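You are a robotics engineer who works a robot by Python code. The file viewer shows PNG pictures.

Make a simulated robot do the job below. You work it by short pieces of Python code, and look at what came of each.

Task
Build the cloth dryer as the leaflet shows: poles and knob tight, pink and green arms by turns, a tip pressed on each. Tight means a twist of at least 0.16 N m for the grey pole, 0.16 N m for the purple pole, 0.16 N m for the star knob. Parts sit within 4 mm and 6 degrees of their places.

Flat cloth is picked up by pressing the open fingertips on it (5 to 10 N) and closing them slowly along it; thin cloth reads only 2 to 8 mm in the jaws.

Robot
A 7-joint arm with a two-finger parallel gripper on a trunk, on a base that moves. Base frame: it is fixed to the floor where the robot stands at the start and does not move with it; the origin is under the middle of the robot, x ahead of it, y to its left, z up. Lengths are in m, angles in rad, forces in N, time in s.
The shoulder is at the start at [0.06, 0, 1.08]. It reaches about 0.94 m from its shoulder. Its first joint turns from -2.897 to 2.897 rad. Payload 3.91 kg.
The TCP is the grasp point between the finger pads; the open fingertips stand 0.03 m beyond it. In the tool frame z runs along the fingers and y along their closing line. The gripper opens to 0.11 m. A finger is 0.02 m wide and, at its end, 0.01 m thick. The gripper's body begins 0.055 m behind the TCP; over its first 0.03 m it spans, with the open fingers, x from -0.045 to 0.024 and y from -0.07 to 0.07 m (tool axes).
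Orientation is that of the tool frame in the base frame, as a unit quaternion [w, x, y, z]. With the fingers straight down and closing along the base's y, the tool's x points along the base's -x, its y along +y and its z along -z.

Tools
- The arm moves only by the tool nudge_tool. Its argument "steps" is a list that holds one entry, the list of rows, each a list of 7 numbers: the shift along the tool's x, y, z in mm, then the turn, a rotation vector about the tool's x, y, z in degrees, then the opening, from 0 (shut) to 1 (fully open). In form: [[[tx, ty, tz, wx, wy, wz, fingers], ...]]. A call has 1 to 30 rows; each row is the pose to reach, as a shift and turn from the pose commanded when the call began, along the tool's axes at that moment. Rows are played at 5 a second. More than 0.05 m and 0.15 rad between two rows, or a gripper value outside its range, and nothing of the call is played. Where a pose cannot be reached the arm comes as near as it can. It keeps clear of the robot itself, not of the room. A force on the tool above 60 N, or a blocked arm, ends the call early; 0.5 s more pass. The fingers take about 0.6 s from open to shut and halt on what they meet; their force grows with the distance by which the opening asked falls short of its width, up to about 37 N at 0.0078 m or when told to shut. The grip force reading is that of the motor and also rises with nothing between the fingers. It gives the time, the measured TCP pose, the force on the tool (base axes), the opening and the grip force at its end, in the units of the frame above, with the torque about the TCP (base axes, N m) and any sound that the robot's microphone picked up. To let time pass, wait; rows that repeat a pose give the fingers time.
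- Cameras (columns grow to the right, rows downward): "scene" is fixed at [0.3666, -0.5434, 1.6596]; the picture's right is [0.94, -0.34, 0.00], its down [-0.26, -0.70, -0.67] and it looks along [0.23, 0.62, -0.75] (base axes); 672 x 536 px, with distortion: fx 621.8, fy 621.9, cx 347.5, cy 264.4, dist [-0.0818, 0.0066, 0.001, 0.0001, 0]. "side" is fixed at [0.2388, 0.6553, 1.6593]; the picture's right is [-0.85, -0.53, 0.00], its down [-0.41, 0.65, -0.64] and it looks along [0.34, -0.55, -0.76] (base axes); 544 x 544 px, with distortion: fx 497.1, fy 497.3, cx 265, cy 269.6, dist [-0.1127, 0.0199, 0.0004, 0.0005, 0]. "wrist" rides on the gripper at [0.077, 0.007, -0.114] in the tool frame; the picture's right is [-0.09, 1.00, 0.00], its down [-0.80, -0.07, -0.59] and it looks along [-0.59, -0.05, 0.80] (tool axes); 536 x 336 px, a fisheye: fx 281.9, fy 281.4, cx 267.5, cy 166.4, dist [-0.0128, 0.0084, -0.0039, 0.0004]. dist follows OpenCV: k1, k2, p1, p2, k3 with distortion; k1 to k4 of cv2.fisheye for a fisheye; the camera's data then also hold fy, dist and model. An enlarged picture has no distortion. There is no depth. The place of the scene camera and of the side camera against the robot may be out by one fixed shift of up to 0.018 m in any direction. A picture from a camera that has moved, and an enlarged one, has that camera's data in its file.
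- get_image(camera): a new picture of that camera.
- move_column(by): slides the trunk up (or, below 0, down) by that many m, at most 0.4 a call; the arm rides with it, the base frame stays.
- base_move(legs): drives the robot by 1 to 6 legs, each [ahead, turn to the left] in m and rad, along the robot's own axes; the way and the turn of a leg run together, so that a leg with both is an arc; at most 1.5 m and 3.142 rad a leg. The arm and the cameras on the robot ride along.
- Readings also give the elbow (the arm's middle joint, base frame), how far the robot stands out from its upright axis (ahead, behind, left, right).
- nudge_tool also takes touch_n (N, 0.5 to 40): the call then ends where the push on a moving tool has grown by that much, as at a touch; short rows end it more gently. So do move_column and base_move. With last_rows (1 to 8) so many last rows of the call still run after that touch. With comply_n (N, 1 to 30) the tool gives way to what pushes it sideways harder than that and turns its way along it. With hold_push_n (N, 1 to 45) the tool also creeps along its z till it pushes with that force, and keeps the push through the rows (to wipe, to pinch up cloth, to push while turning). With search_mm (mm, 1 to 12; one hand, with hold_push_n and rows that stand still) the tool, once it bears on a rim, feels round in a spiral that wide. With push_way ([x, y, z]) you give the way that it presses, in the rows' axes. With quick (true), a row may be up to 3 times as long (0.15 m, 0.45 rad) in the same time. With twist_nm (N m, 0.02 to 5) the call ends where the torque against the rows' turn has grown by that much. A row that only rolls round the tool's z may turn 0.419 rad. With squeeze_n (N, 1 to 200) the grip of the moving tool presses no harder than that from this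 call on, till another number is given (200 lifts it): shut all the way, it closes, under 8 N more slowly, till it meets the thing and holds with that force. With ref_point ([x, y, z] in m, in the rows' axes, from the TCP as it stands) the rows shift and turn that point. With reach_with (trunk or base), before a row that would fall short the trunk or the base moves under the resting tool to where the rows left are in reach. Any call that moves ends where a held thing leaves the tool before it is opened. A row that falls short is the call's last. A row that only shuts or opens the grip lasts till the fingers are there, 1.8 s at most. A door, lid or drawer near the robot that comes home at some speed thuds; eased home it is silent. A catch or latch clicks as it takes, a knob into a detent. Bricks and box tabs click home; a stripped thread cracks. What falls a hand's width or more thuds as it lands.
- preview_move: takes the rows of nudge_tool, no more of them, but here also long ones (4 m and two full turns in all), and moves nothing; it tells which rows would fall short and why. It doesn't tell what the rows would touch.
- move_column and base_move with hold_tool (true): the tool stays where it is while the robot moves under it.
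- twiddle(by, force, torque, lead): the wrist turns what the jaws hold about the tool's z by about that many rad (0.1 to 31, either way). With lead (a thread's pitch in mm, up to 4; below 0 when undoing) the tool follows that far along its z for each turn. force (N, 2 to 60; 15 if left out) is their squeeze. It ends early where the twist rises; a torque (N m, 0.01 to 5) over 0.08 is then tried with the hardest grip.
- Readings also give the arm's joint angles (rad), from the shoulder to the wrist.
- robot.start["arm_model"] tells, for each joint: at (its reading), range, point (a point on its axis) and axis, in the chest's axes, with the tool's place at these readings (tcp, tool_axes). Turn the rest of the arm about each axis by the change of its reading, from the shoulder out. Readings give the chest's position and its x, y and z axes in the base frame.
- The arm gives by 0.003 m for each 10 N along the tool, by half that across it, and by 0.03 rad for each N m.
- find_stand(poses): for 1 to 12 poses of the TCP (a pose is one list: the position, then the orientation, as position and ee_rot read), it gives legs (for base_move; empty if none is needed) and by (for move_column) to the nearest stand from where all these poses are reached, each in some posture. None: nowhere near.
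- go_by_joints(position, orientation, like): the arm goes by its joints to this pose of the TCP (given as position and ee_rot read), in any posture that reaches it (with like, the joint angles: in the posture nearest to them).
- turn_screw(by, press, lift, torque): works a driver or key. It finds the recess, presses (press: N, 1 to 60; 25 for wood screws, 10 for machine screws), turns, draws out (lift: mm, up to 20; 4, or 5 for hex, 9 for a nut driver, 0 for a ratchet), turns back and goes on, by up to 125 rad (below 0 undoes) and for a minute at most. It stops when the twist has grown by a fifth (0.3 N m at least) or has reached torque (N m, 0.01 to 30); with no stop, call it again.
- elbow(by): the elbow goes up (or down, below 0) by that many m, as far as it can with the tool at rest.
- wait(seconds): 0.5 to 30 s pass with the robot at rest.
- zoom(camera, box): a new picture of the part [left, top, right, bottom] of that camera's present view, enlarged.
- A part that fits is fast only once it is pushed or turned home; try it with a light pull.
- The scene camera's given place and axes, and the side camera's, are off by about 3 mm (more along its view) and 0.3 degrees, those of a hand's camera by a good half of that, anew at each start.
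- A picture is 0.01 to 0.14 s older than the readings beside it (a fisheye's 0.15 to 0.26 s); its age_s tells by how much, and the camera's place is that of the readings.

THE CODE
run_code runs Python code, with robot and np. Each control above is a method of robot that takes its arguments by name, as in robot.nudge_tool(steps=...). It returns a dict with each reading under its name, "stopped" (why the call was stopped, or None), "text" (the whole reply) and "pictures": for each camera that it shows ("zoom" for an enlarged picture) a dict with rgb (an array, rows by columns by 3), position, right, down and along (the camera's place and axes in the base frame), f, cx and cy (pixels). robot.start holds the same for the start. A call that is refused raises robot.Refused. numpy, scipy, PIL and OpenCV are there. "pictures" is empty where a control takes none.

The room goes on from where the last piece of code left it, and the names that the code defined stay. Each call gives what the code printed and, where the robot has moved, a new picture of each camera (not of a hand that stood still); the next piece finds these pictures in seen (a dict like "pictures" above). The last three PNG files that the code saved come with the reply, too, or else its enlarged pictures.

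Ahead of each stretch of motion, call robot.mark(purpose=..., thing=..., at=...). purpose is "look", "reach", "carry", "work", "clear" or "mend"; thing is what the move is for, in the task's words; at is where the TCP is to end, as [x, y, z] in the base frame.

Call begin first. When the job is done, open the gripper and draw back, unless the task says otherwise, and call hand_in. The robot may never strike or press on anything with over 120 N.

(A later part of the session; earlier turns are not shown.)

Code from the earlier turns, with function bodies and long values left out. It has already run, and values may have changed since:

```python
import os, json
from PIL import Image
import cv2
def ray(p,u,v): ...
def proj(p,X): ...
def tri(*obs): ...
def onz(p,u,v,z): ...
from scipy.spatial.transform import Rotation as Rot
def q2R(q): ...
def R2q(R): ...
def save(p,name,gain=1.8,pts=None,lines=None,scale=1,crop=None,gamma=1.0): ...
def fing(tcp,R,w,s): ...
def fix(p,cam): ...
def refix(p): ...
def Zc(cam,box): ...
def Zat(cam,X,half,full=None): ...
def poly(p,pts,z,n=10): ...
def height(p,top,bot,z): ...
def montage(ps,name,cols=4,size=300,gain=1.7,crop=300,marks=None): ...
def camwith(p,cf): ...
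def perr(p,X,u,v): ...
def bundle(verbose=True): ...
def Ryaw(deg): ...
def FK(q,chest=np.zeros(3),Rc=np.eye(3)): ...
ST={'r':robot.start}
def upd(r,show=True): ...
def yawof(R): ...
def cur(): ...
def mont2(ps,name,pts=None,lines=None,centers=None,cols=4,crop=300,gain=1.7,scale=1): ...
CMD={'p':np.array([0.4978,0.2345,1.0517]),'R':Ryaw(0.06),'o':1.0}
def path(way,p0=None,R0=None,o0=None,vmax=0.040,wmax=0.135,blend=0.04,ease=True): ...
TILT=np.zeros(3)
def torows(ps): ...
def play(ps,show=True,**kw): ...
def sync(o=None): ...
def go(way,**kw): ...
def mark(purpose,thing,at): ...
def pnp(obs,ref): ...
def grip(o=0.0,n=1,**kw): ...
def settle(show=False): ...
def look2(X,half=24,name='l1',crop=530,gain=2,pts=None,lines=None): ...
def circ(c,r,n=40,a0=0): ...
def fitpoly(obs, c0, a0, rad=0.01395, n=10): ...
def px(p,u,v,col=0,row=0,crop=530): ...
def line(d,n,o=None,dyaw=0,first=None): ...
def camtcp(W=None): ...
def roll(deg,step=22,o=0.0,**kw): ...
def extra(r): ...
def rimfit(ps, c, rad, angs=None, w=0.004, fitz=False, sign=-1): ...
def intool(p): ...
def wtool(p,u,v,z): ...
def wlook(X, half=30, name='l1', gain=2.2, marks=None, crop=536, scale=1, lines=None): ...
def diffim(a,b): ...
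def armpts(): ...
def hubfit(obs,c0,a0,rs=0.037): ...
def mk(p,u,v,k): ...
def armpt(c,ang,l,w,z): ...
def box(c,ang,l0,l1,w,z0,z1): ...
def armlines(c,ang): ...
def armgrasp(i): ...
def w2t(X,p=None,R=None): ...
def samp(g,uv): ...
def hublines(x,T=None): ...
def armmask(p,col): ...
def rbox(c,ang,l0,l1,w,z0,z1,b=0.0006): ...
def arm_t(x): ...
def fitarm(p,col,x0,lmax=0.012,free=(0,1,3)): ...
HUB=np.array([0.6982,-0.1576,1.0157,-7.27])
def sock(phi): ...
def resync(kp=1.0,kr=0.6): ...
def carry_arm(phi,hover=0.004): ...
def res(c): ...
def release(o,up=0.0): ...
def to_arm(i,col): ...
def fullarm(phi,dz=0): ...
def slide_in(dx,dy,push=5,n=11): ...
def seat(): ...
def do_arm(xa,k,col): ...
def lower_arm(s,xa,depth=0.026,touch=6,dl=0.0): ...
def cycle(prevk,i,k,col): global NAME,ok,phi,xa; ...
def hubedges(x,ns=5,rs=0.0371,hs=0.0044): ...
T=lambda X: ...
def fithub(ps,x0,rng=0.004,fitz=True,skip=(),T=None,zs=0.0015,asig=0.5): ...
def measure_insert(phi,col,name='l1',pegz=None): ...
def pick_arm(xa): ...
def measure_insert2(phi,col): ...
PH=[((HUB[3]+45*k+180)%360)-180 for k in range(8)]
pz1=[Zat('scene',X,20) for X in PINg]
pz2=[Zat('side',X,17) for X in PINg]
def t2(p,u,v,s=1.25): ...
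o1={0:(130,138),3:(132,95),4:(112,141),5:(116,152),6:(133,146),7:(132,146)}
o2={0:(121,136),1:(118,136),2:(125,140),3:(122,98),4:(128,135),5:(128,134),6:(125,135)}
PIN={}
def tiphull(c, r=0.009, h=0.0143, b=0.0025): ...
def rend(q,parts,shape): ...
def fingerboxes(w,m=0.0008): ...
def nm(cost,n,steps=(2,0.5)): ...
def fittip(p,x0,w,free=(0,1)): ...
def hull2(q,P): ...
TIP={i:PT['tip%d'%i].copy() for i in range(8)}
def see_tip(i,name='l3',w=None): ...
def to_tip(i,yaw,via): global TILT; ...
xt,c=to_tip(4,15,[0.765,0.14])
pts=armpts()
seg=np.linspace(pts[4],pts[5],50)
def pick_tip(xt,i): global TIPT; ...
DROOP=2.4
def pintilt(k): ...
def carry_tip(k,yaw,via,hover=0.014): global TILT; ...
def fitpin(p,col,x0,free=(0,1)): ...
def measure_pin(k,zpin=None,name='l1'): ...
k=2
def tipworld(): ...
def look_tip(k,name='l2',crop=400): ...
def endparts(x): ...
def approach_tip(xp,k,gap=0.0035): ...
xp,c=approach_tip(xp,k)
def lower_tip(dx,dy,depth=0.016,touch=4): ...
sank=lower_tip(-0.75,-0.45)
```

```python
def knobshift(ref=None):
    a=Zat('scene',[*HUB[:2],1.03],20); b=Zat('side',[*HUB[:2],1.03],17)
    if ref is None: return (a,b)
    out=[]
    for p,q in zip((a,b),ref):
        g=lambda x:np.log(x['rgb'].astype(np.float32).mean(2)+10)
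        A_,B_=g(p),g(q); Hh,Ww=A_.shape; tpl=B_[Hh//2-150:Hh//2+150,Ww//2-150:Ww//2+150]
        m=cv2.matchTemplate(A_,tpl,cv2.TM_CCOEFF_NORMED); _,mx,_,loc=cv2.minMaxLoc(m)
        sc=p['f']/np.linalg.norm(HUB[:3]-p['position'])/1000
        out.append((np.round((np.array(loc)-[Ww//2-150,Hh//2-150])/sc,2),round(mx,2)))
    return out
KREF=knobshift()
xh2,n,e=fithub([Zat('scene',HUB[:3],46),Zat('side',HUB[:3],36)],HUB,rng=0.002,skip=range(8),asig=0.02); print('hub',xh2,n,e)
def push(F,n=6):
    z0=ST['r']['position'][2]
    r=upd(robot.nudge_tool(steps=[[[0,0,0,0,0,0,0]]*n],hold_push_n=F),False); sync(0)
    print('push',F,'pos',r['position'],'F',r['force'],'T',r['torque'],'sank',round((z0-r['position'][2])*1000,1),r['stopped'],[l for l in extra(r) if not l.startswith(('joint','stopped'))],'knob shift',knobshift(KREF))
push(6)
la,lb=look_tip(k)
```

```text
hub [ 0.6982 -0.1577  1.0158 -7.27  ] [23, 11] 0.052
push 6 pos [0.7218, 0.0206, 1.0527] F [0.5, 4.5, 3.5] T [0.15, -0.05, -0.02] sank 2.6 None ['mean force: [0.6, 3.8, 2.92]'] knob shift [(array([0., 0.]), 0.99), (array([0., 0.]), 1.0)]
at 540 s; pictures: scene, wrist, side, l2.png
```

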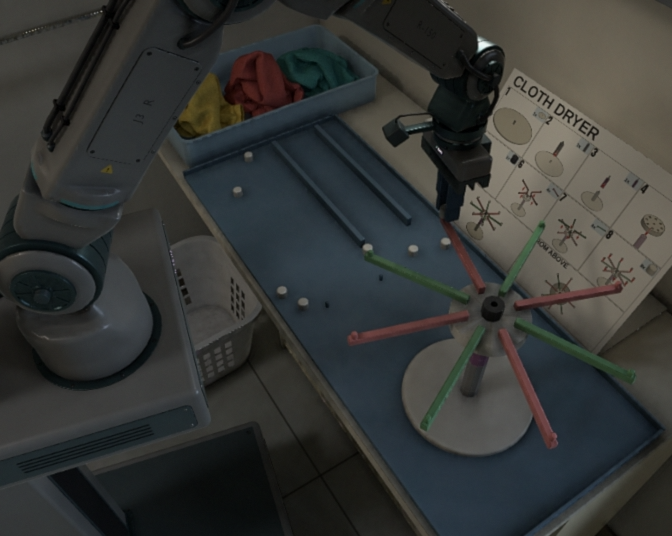

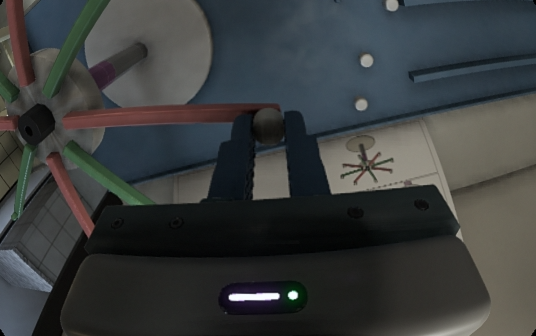

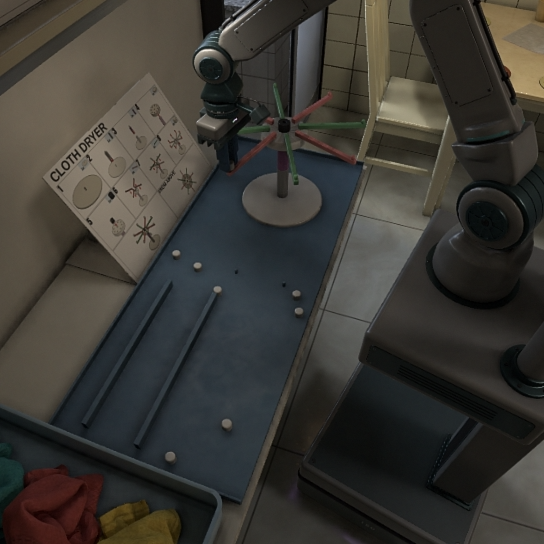

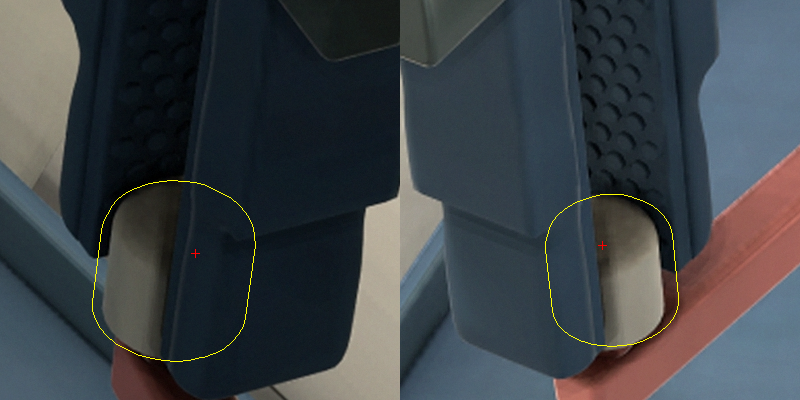

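```python
def look_peg(k,name='l1'):
    X=sock(PH[k])+[0,0,.004]
    a=Zat('scene',X,22); b=Zat('side',X,19); return a,b
a,b=look_peg(k)
c1=Zat('scene',PIN[k]-[0,0,.012],14); c2=Zat('side',PIN[k]-[0,0,.012],12)
mont2([a,b,c1,c2],'l1',cols=2,crop=440,gain=2.2)
```

```text
at 540 s; pictures: l1.png
```

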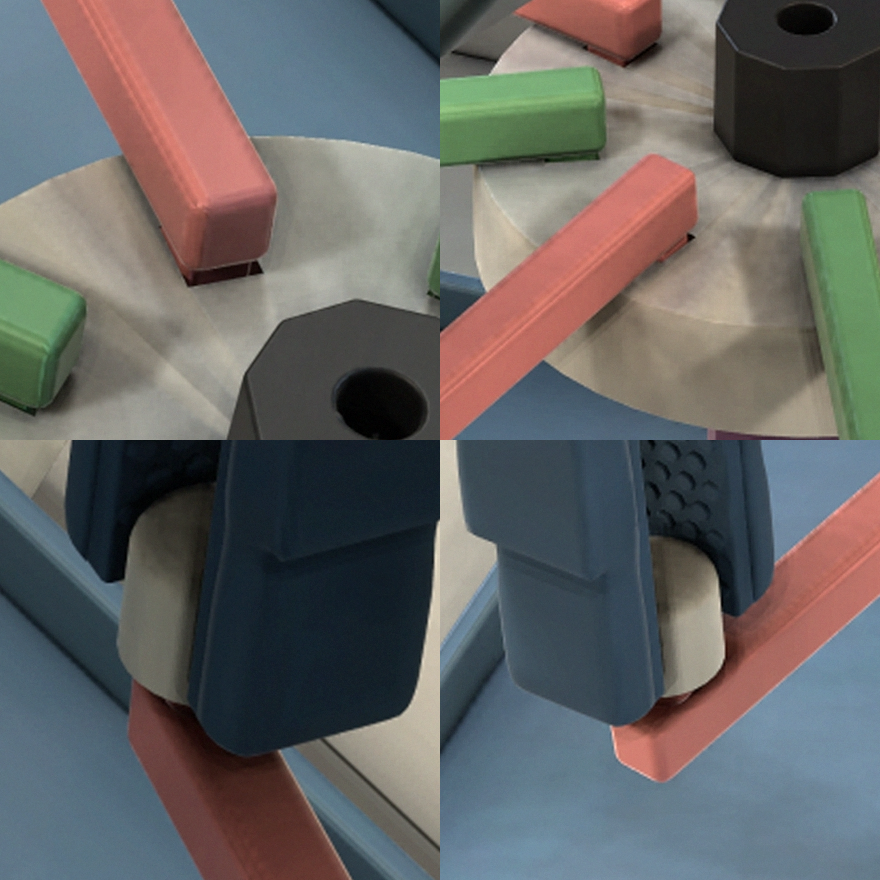

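```python
def push2(F,out=0.0,tilt=0.0,n=3,hold=5,side=0.0):
    a=np.radians(PH[k]); u=np.array([np.cos(a),np.sin(a),0]); v=np.array([-u[1],u[0],0])
    R=CMD['R']; t=R.T@(u*out+v*side); w=R.T@v*tilt
    rows=[[*(float(x) for x in (t[0]*(i+1)/n,t[1]*(i+1)/n,0)),*(float(x) for x in w*(i+1)/n),0] for i in range(n)]; rows+=[rows[-1]]*hold
    z0=ST['r']['position'][2]
    r=upd(robot.nudge_tool(steps=[rows],hold_push_n=F,ref_point=[float(TIPT[0]),0,0.030]),False); sync(0)
    f=np.array(r.get('mean force',r['force']))
    print('push',F,'pos',r['position'],'F out/side/up',np.round([f@u,f@v,f[2]],1),'last',r['force'],'sank',round((z0-r['position'][2])*1000,1),r['stopped'],[l for l in extra(r) if not l.startswith(('joint','stopped','mean'))],'knob',[x[0] for x in knobshift(KREF)])
def look_gap(k,name='l1',dz=-0.012,crop=400):
    c1=Zat('scene',PIN[k]+[0,0,dz],16); c2=Zat('side',PIN[k]+[0,0,dz],14)
    mont2([c1,c2],name,cols=2,crop=crop,gain=2.2); return c1,c2
push2(6,out=0.9,tilt=2.0)
c1,c2=look_gap(k)
```

```text
push 6 pos [0.7239, 0.0211, 1.0484] F out/side/up [3.7 0.2 3.7] last [-0.2, 4.2, 4.3] sank 4.3 None [] knob [array([-0.1 , -0.19]), array([-0.16,  0.16])]
at 542 s; pictures: scene, wrist, side, l1.png
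```

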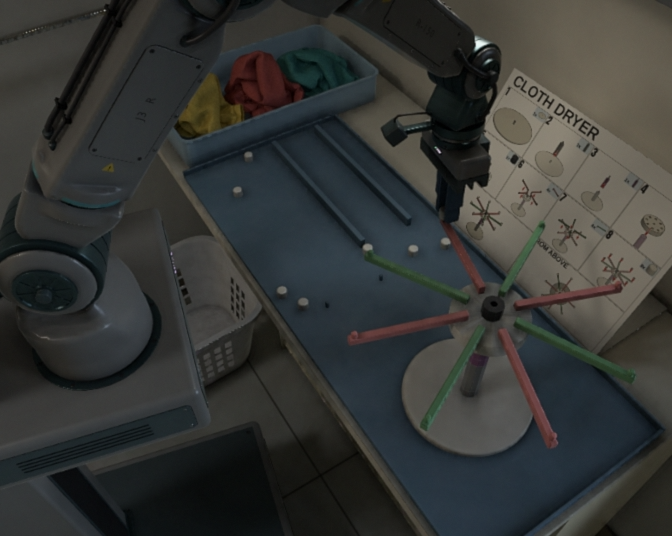

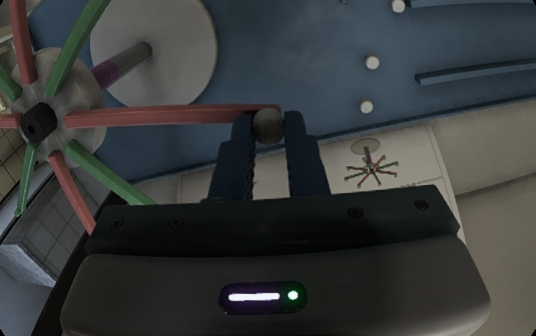

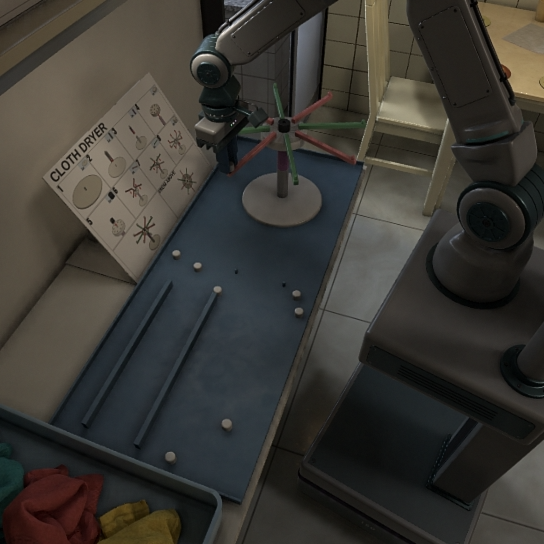

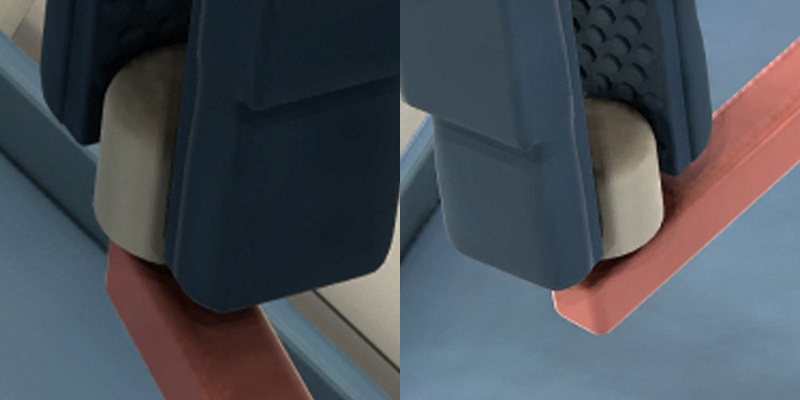

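```python
a,b=look_peg(k)
mont2([a,b],'l1',cols=2,crop=440,gain=2.2)
f1=Zat('scene',(PIN[k]+sock(PH[k]))/2,62); f2=Zat('side',(PIN[k]+sock(PH[k]))/2,42)
def tiltlines(k,deg,lift=0):
    ph=PH[k]; a=np.radians(ph); v=np.array([-np.sin(a),np.cos(a),0]); piv=armpt(sock(ph),ph,0.0149,0,0)
    Rr=Rot.from_rotvec(v*np.radians(deg)).as_matrix()
    return [(L-piv)@Rr.T+piv+[0,0,lift] for L in box(sock(ph),ph,-.005,.1478,.005,0,.01)]
mont2([f1,f2],'l2',cols=2,crop=536,gain=2,lines=[tiltlines(k,6)]*2)
```

```text
at 542 s; pictures: l1.png, l2.png
```

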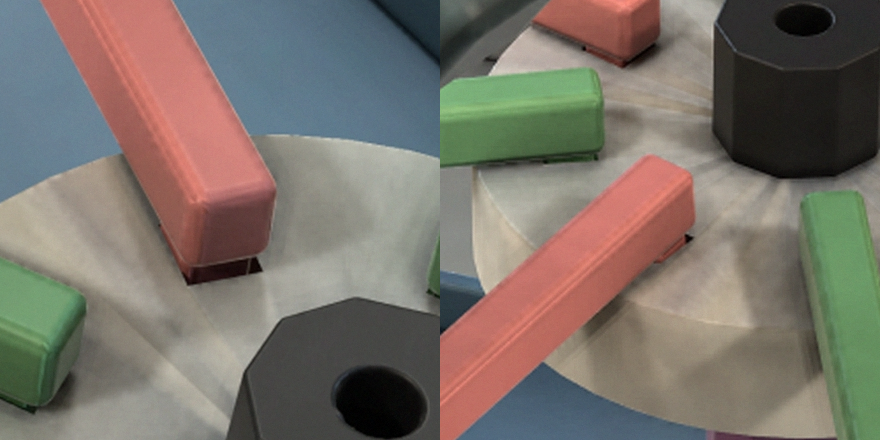

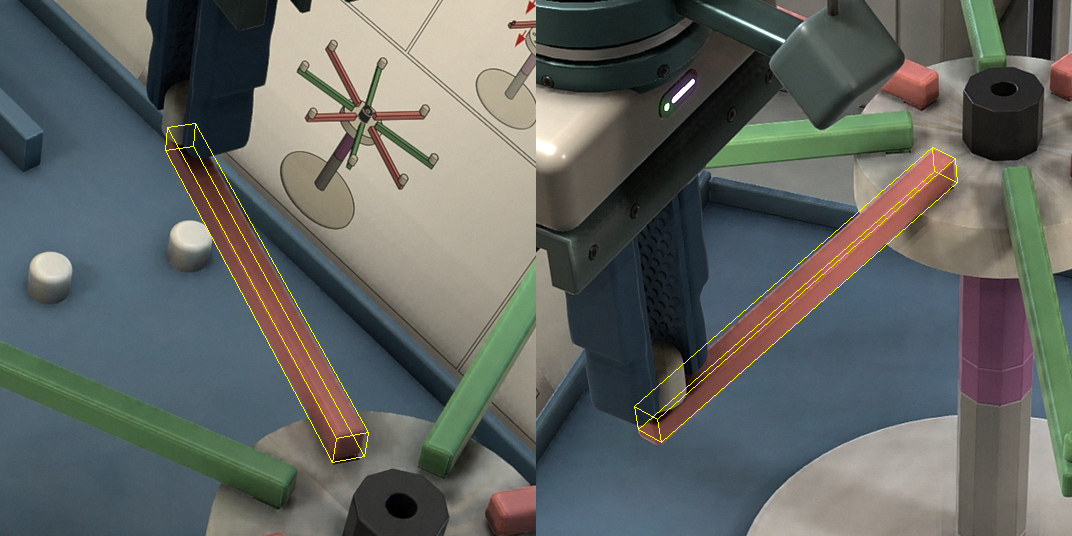

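```python
def armpose(k,deg,dyaw=0,dl=0,lift=0):
    ph=PH[k]+dyaw; a=np.radians(ph); u=np.array([np.cos(a),np.sin(a),0]); v=np.array([-u[1],u[0],0])
    piv=sock(PH[k])+u*0.0149; Rr=Rot.from_rotvec(v*np.radians(deg)).as_matrix()@np.array([u,v,[0,0,1.]]).T
    return lambda X:(np.array(X)-[0.0149-dl,0,0])@Rr.T+piv+[0,0,lift]
def tip_on(T,gap): return T((tiphull([0,0,0])*[1,1,-1])+[0.14,0,0.01+gap+0.0143])
c1=Zat('scene',PIN[k]+[0,0,-.016],16); c2=Zat('side',PIN[k]+[0,0,-.016],14)
def fitbar(ps,k,x0,occl=None,l0=0.10):
    col='green' if k%2 else 'pink'; Ms=[armmask(p,col) for p in ps]
    bar=rbox(np.zeros(3),0,0.06,.1478,.005,0,.01,0.0008)
    T0=armpose(k,*x0)
    rois=[(rend(p,[T0(rbox(np.zeros(3),0,l0,.157,.012,-.008,.016))],M.shape)>.5)&(occl(p,M.shape)<0.05) for p,M in zip(ps,Ms)]
    X=lambda y:np.array(x0)+y*[0.4,0.4,0.001]
    cost=lambda y:sum(np.abs(rend(p,[armpose(k,*X(y))(bar)],M.shape)-M)[r].sum() for p,M,r in zip(ps,Ms,rois))
    y=nm(cost,3); return X(y),cost(y)/sum(M[r].sum() for M,r in zip(Ms,rois))
def occ_hand(p,sh):
    pp,RR=cur(); return rend(p,[B_@RR.T+pp for B_ in fingerboxes(0.018,0.003)+[tiphull(TIPT-[0,0,.003],0.012,0.0203)]],sh)
xb,c=fitbar([c1,c2],k,[6.5,0,0],occ_hand); print(xb,c)
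T=armpose(k,*xb)
Ls=lambda p:[hull2(p,T(rbox(np.zeros(3),0,0.11,.1478,.005,0,.01,0.0008))),hull2(p,tip_on(T,0.004))]
mont2([c1,c2],'l1',cols=2,crop=440,gain=2.2,lines=[Ls(c1),Ls(c2)])
```

```text
[6.2346 0.1474 0.0018] 0.027587149833126216
at 542 s; pictures: l1.png
```

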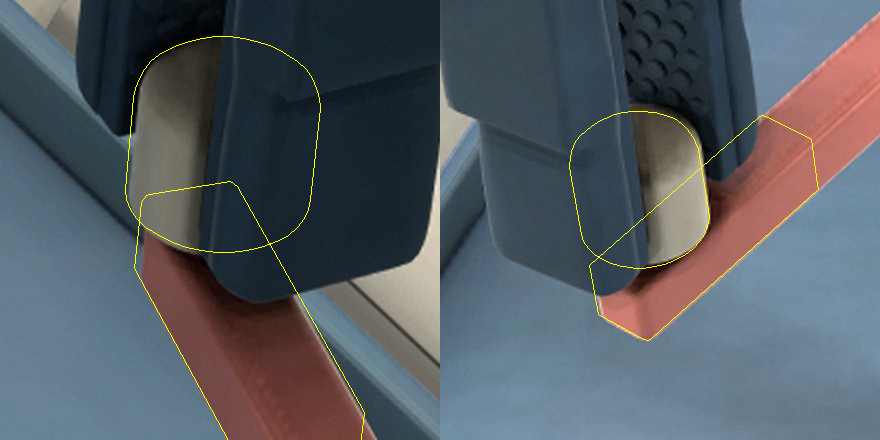

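```python
print(ST['r']['force'],ST['r']['torque'])
r=upd(robot.wait(seconds=1.5)); print(r['mean force'])
c1=Zat('scene',PIN[k]+[0,0,-.016],16); c2=Zat('side',PIN[k]+[0,0,-.016],14)
xb,c=fitbar([c1,c2],k,xb,occ_hand); print(xb,c)
```

```text
[-0.2, 4.2, 4.3] [0.15, -0.01, -0.05]
t 543.0 pos [0.724, 0.021, 1.0484] yaw 0.11 tilt [-0.23 -4.01] F [0.7, 4.0, 5.0] T [0.14, -0.01, -0.04] w 0.0165 gf 36.5 q7 0.333 stopped: None
[0.28, 4.01, 4.5]
[6.2665 0.052  0.0017] 0.028336265231805245
at 543 s; pictures: scene, wrist, side, 573_zoom.png, 574_zoom.png
```

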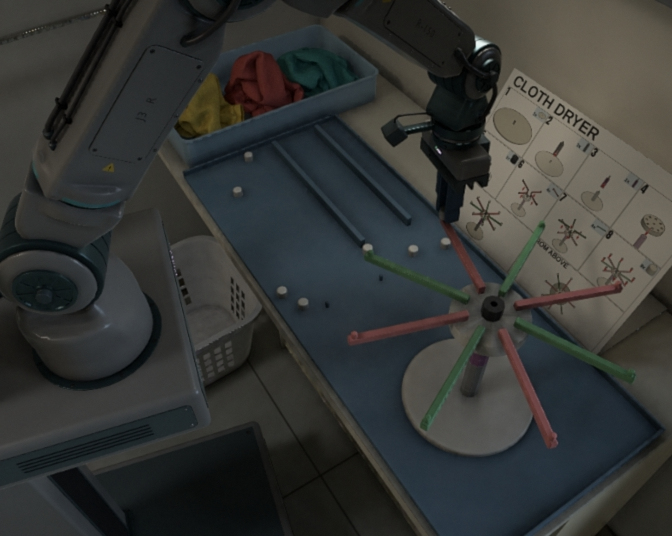

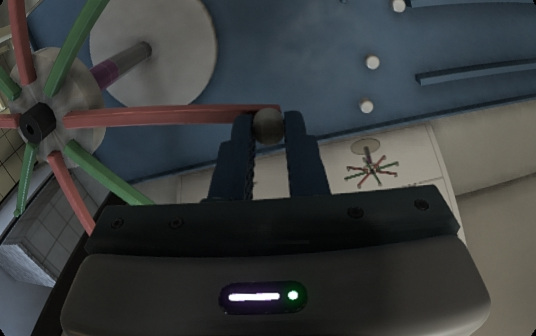

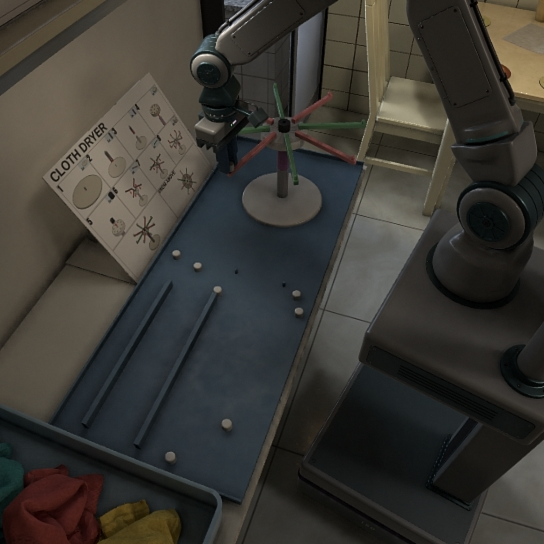

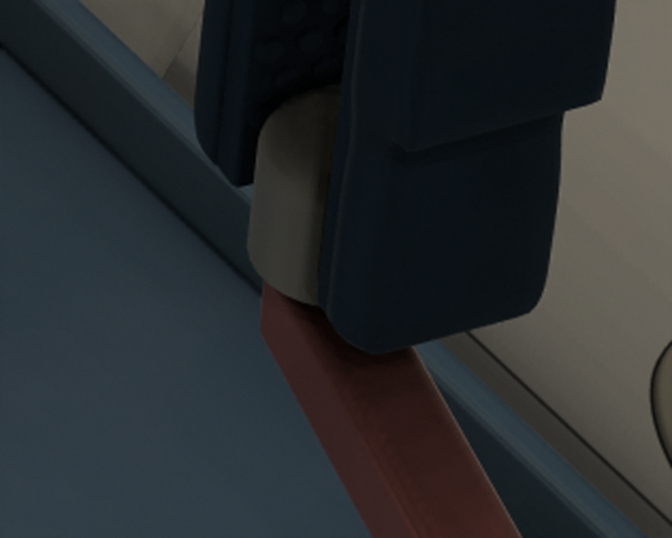

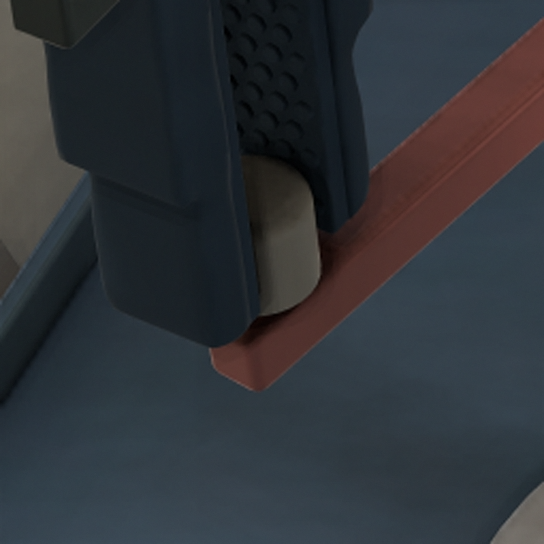

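```python
push2(7,out=1.3,tilt=2.2,hold=6)
print(ST['r']['torque'])
def gapview(k,xb,gap=0.0,name='l1',dz=-0.016,occ=None):
    c1=Zat('scene',PIN[k]+[0,0,dz],16); c2=Zat('side',PIN[k]+[0,0,dz],14)
    xb,c=fitbar([c1,c2],k,xb,occ or occ_hand); print('bar tilt,yaw,shift',xb,round(c,3))
    T=armpose(k,*xb)
    Ls=lambda p:[hull2(p,T(rbox(np.zeros(3),0,0.11,.1478,.005,0,.01,0.0008))),hull2(p,tip_on(T,gap))]
    mont2([c1,c2],name,cols=2,crop=440,gain=2.2,lines=[Ls(c1),Ls(c2)]); return xb
xb=gapview(k,xb,0.004)
```

```text
push 7 pos [0.7218, 0.0238, 1.0469] F out/side/up [2.8 0.2 5.7] last [0.2, 2.1, 6.6] sank 1.5 None [] knob [array([-0.19, -0.39]), array([-0.32,  0.16])]
[0.08, 0.02, 0.01]
bar tilt,yaw,shift [6.9338 0.2466 0.002 ] 0.031
at 545 s; pictures: scene, wrist, side, l1.png
```

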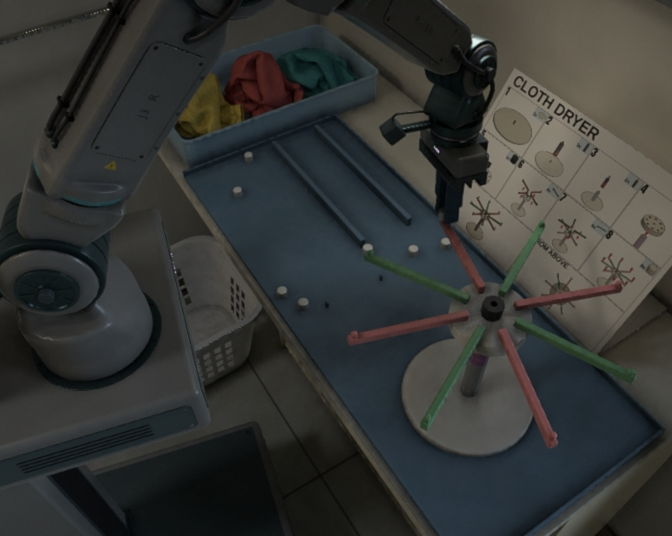

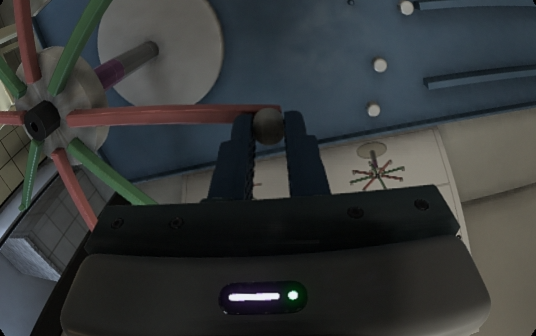

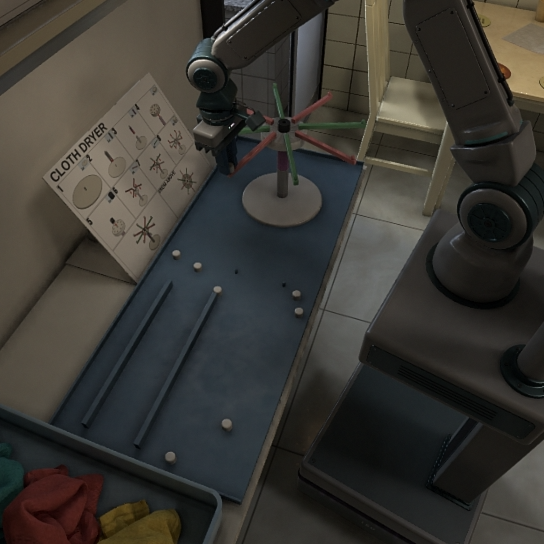

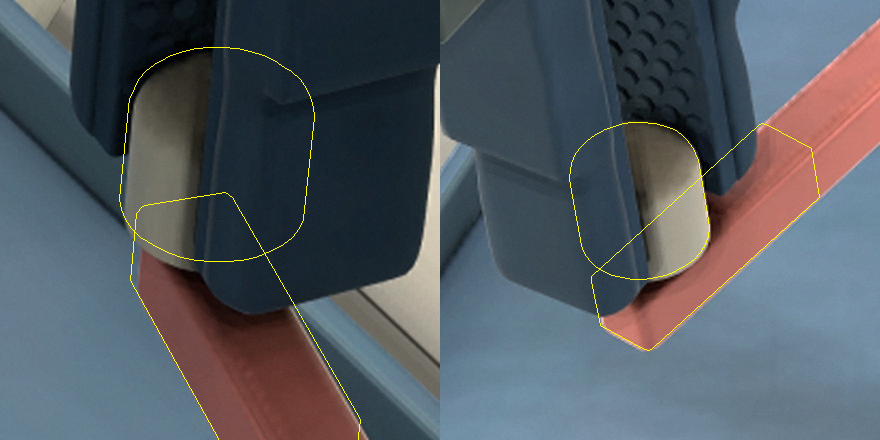

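```python
push2(10,out=0.4,tilt=1.2,hold=7)
print(ST['r']['torque'])
xb=gapview(k,xb,0.0,dz=-0.018)
```

```text
push 10 pos [0.7233, 0.0232, 1.0396] F out/side/up [2.3 0.2 7.2] last [-0.3, 2.2, 8.3] sank 7.3 None ['heard: snap'] knob [array([-0.19, -0.39]), array([-0.32,  0.16])]
[0.0, 0.02, -0.01]
bar tilt,yaw,shift [7.6409 0.2474 0.0021] 0.028
at 547 s; pictures: scene, wrist, side, l1.png
```

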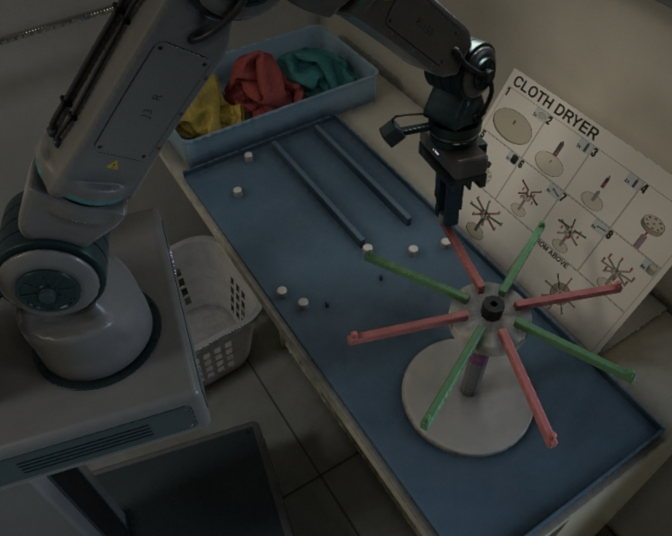

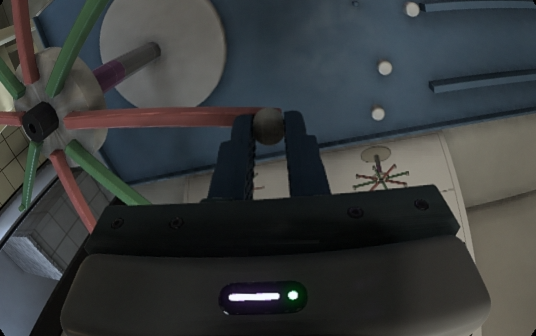

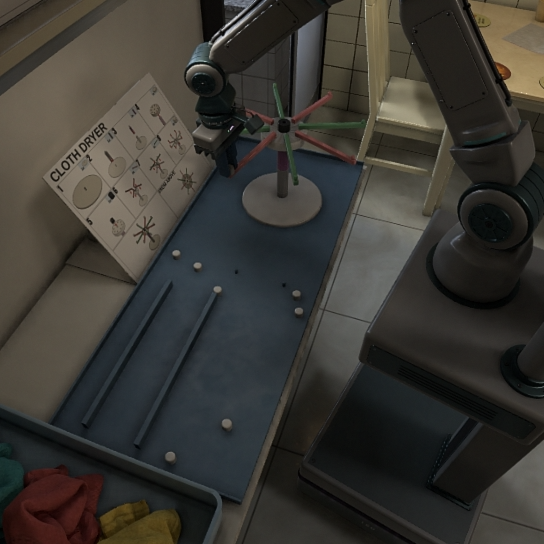

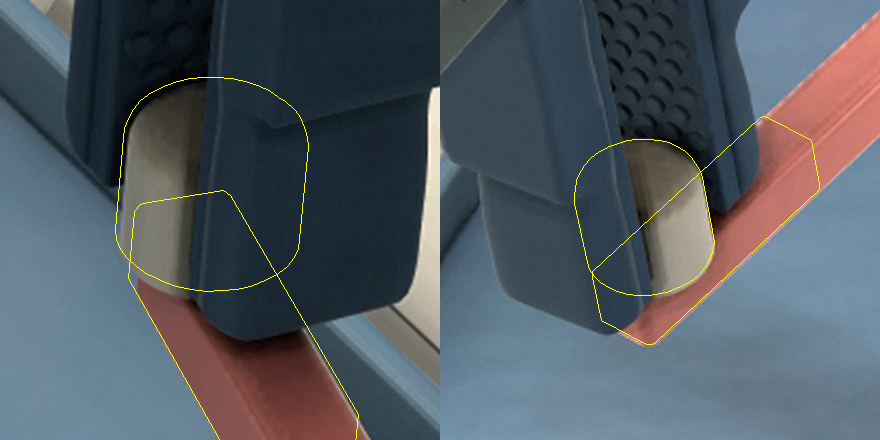

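```python
def unload(up,tilt,out=-1.0,n=6):
    a=np.radians(PH[k]); u=np.array([np.cos(a),np.sin(a),0]); v=np.array([-u[1],u[0],0])
    R=CMD['R']; t=R.T@(u*out+np.array([0,0,up])); w=R.T@v*tilt
    rows=[[*(float(x) for x in t*(i+1)/n),*(float(x) for x in w*(i+1)/n),0] for i in range(n)]; rows+=[rows[-1]]*2
    mark('work','tip',CMD['p']+[0,0,up/1000])
    r=upd(robot.nudge_tool(steps=[rows],ref_point=[float(TIPT[0]),0,0.030]),False); sync(0)
    f=np.array(r.get('mean force',r['force']))
    print('eased: pos',r['position'],'F out/side/up',np.round([f@u,f@v,f[2]],1),r['stopped'],[l for l in extra(r) if not l.startswith(('joint','stopped','mean'))])
unload(18,-6.3)
xb=gapview(k,[1.2,0.2,0.001],0.0,dz=-0.004)
a,b=look_peg(k); mont2([a,b],'l2',cols=2,crop=300,gain=2.2)
```

```text
eased: pos [0.7215, 0.0187, 1.0554] F out/side/up [2.4 0.6 0.7] None []
bar tilt,yaw,shift [1.0129 0.3803 0.0023] 0.032
at 549 s; pictures: scene, wrist, side, l1.png, l2.png
```

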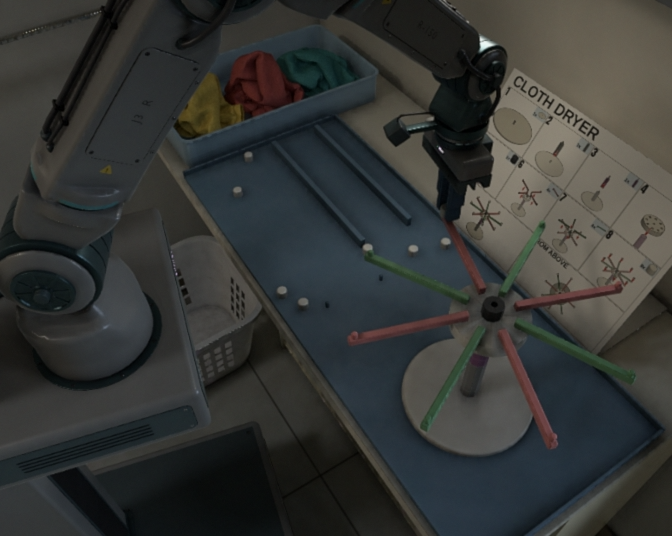

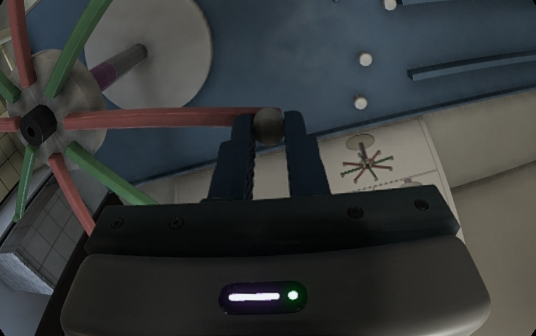

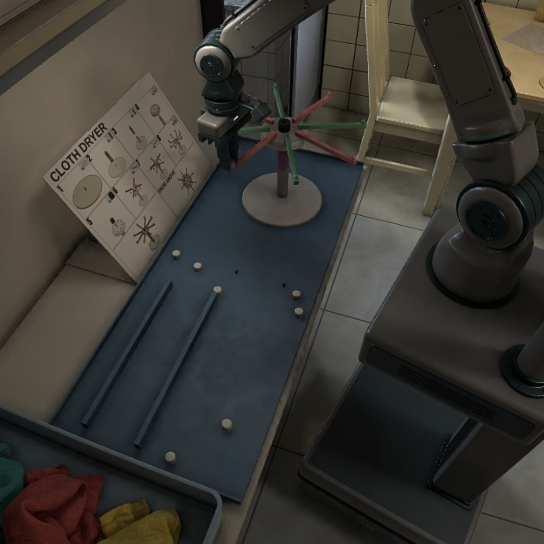

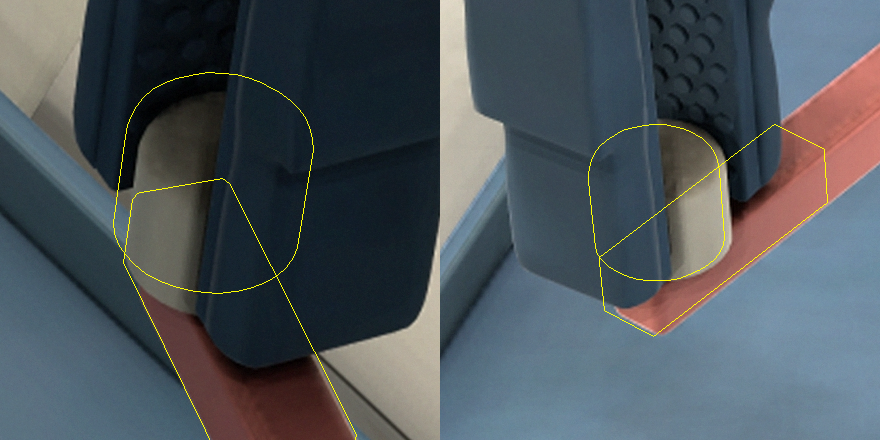

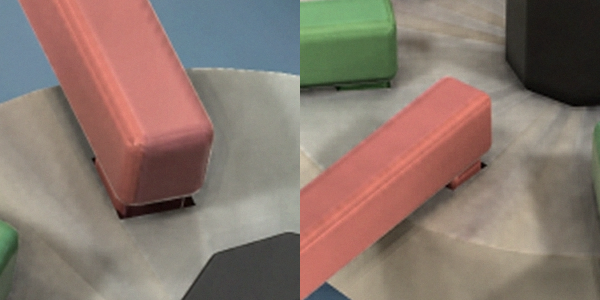

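```python
unload(-3.2,-0.3,out=0.6,n=3)
print(ST['r']['torque'])
a,b=look_peg(k); mont2([a,b],'l2',cols=2,crop=300,gain=2.2)
```

```text
eased: pos [0.7212, 0.0199, 1.0519] F out/side/up [1.2 0.5 0.8] None []
[0.0, -0.04, -0.02]
at 550 s; pictures: scene, wrist, side, l2.png
```

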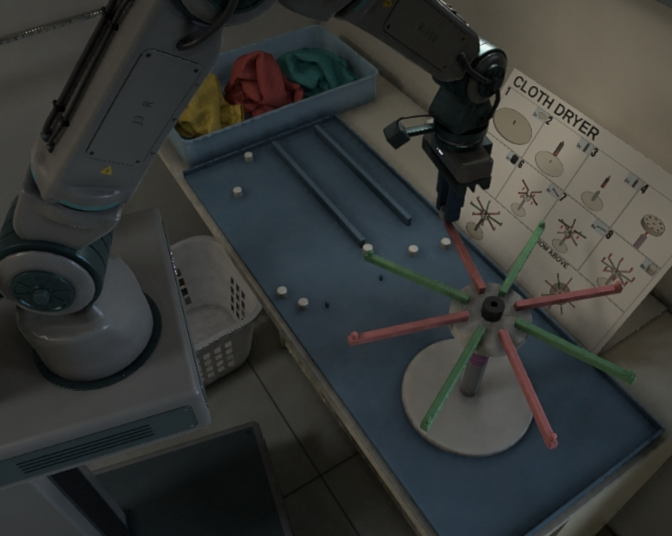

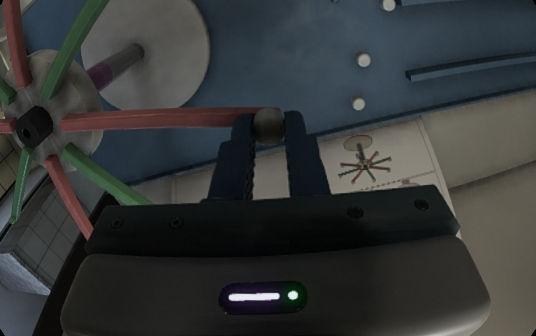

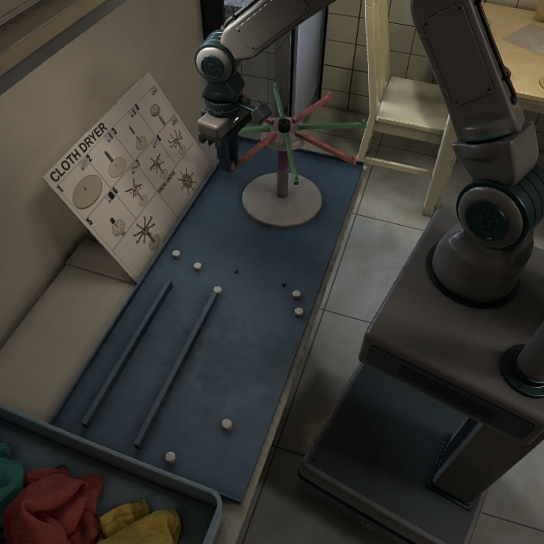

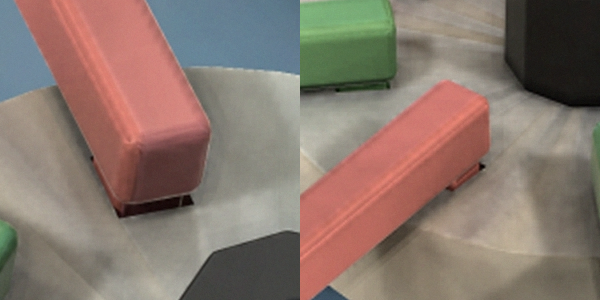

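```python
def level_release(up,tilt,out=0.0,n=3,o=0.27):
    a=np.radians(PH[k]); u=np.array([np.cos(a),np.sin(a),0]); v=np.array([-u[1],u[0],0])
    R=CMD['R']; t=R.T@(u*out+np.array([0,0,up])); w=R.T@v*tilt
    rows=[[*(float(x) for x in t*(i+1)/n),*(float(x) for x in w*(i+1)/n),0] for i in range(n)]
    rows+=[rows[-1],rows[-1][:6]+[o]]
    mark('clear','tip',CMD['p']+[0,0,up/1000])
    r=upd(robot.nudge_tool(steps=[rows],ref_point=[float(TIPT[0]),0,0.030]),False); sync(o)
    print('released: pos',r['position'],r['force'],r['stopped'],[l for l in extra(r) if not l.startswith(('joint','stopped','mean'))])
level_release(5.0,-1.5)
r=settle()
def pegview(k,name='l2',deg=2.5,lift=0):
    a,b=look_peg(k); T=armpose(k,deg,0,0.0005,lift)
    Ls=lambda p:[hull2(p,T(rbox(np.zeros(3),0,-.005,.03,.005,0,.01,0.0008)))]
    mont2([a,b],name,cols=2,crop=300,gain=2.2,lines=[Ls(a),Ls(b)])
pegview(k)
c1,c2=look_gap(k,dz=-0.003)
```

```text
released: pos [0.7234, 0.0177, 1.0574] [0.6, 0.5, -0.1] None []
at 552 s; pictures: scene, wrist, side, l2.png, l1.png
```

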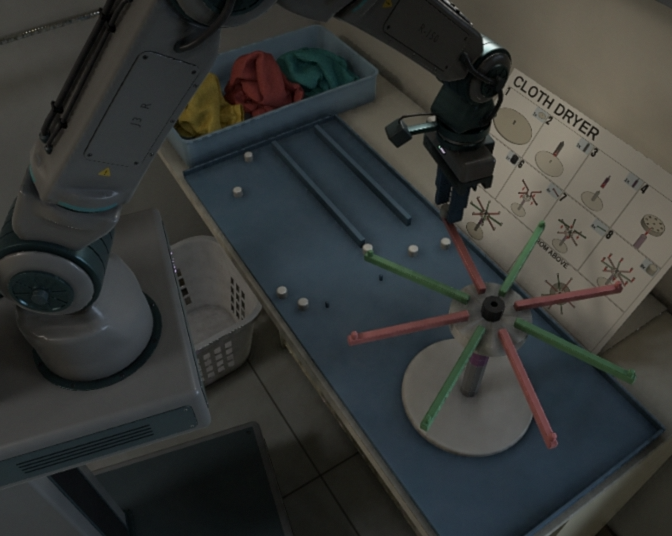

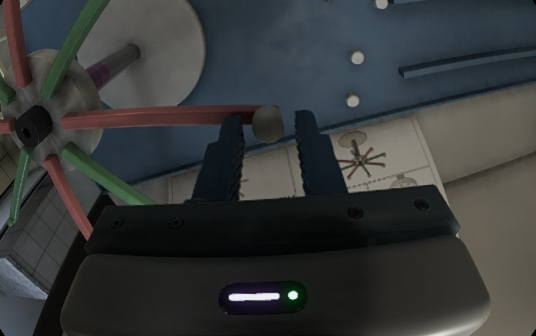

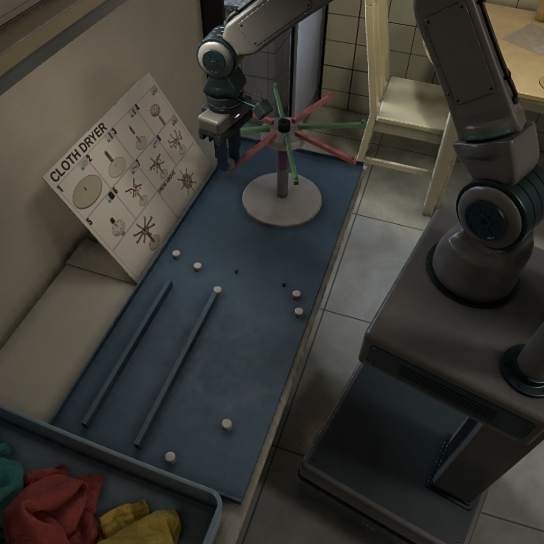

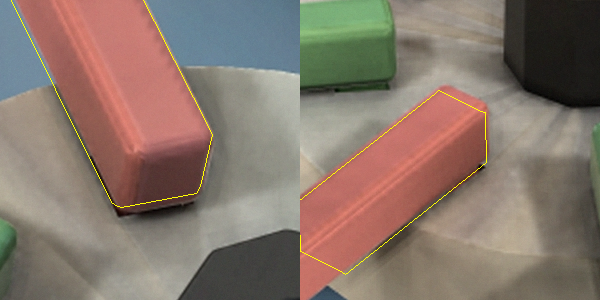

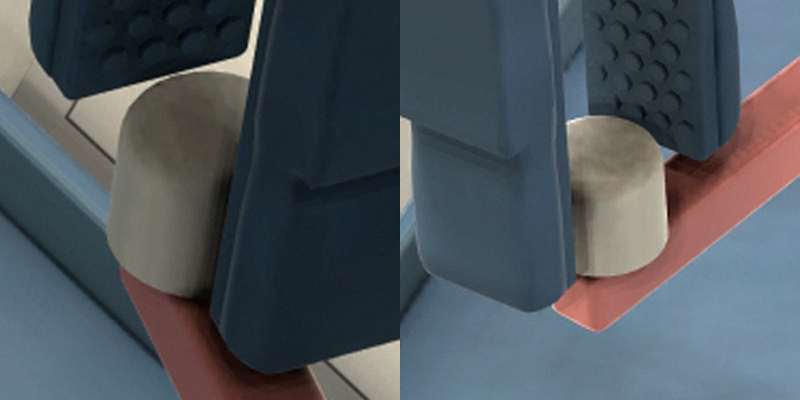

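```python
def pick_tip(xt,i):
    global TIPT
    zc=CMD['p'][2]; resync(); CMD['p'][2]=(zc+CMD['p'][2])/2
    d=CMD['R']@np.array([xt[0],xt[1],0])*0.8; tgt=np.r_[CMD['p'][:2]+d[:2],0.842]; y=CMD['yaw']
    mark('reach','tip',tgt)
    ps=path([([*tgt[:2],0.857],y,0.29),(tgt,y,0.28)],vmax=0.012,blend=0.005)
    r=play(ps,touch_n=6,show=False)
    assert not r['stopped']
    r=grip(0.0,show=False); print('grip at',r['position'],r['grip_width'],r['force'])
    assert 0.014<r['grip_width']<0.021
    wq=wlook(TIP[i]-[0,0,.005],26,name=None)
    zt=(r['position'][2]*0.6+0.842*0.4)-0.8228
    TIPT,c=fittip(wq,[0,-0.0001,zt],0.018,free=(0,)); print('tip in hand',np.round(TIPT*1000,2),c)
    assert c<0.1 and abs(TIPT[0])<0.006
def tip_to_pin(i,kk,ypick,yplace,via=None):
    global k,xp,sank,gap0,xb
    via=TIP[i][:2] if via is None else via
    xt,c=to_tip(i,ypick,via)
    assert c<0.1 and np.linalg.norm(xt[:2])<0.008
    os.remove('l3.png')
    pick_tip(xt,i); k=kk
    carry_tip(k,yplace,via)
    xp,c=measure_pin(k,name='_p1'); assert c<0.15 and np.linalg.norm(xp[:2]-TIPT[:2])<0.009
    xp,c=approach_tip(xp,k); assert c<0.15 and np.linalg.norm(xp[:2]-TIPT[:2])<0.004
    Image.fromarray(np.hstack([np.array(Image.open(f)) for f in ('_p1.png','l1.png')])).resize((560,280)).save('l1.png'); os.remove('_p1.png')
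    gap0=xp[2]-TIPT[2]-0.0143
    d=(xp[:2]-TIPT[:2])*1000*0.85
    sank=lower_tip(float(d[0]),float(d[1]),depth=0.018,touch=4); print('beyond the pin top',round((sank-gap0)*1000,1))
    look_gap(k,name='l2',dz=-0.003,crop=340)
CMD['yaw']=yawof(CMD['R'])
tip_to_pin(5,7,15,37.7)
```

```text
t 555.4 pos [0.8023, 0.132, 0.8646] yaw 15.06 tilt [ 0.03 -0.23] F [0.1, -0.6, 0.7] T [0.08, 0.04, 0.03] w 0.0328 gf 0.0 q7 0.258 stopped: None
tip expected [-0.7  1.2 41.8] fit [ 0.3  1.1 41.8] 0.03
grip at [0.8023, 0.1336, 0.8414] 0.0165 [-0.7, 0.4, 0.4]
tip in hand [ 0.02 -0.1  18.84] 0.056
t 562.8 pos [0.8059, -0.3017, 1.0768] yaw 37.34 tilt [-1.35  1.48] F [0.0, 0.0, -0.8] T [0.0, 0.01, 0.03] w 0.0165 gf 36.7 q7 -0.923 stopped: None
off target mm [-2.3 -1.7 -0.4]
pin expected [-2.9  0.  46.7] fit [-1.36 -0.23 46.73] 0.013 | tip [ 0.02 -0.1  18.84]
t 564.1 pos [0.8062, -0.2982, 1.0675] yaw 37.34 tilt [-1.35  1.48] F [0.3, -0.1, -0.6] T [0.0, 0.0, 0.02] w 0.0165 gf 37.3 q7 -0.916 stopped: None
pin expected [-0.5 -2.2 37. ] fit [ 0.83 -1.71 36.99] 0.017 | tip [ 0.02 -0.1  18.84]
pos [0.8103, -0.2996, 1.0573] F [1.0, -1.6, 0.4] sank 10.2 stopped in row 9:  []
beyond the pin top 6.3
at 567 s; pictures: scene, wrist, side, l1.png, l2.png
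```

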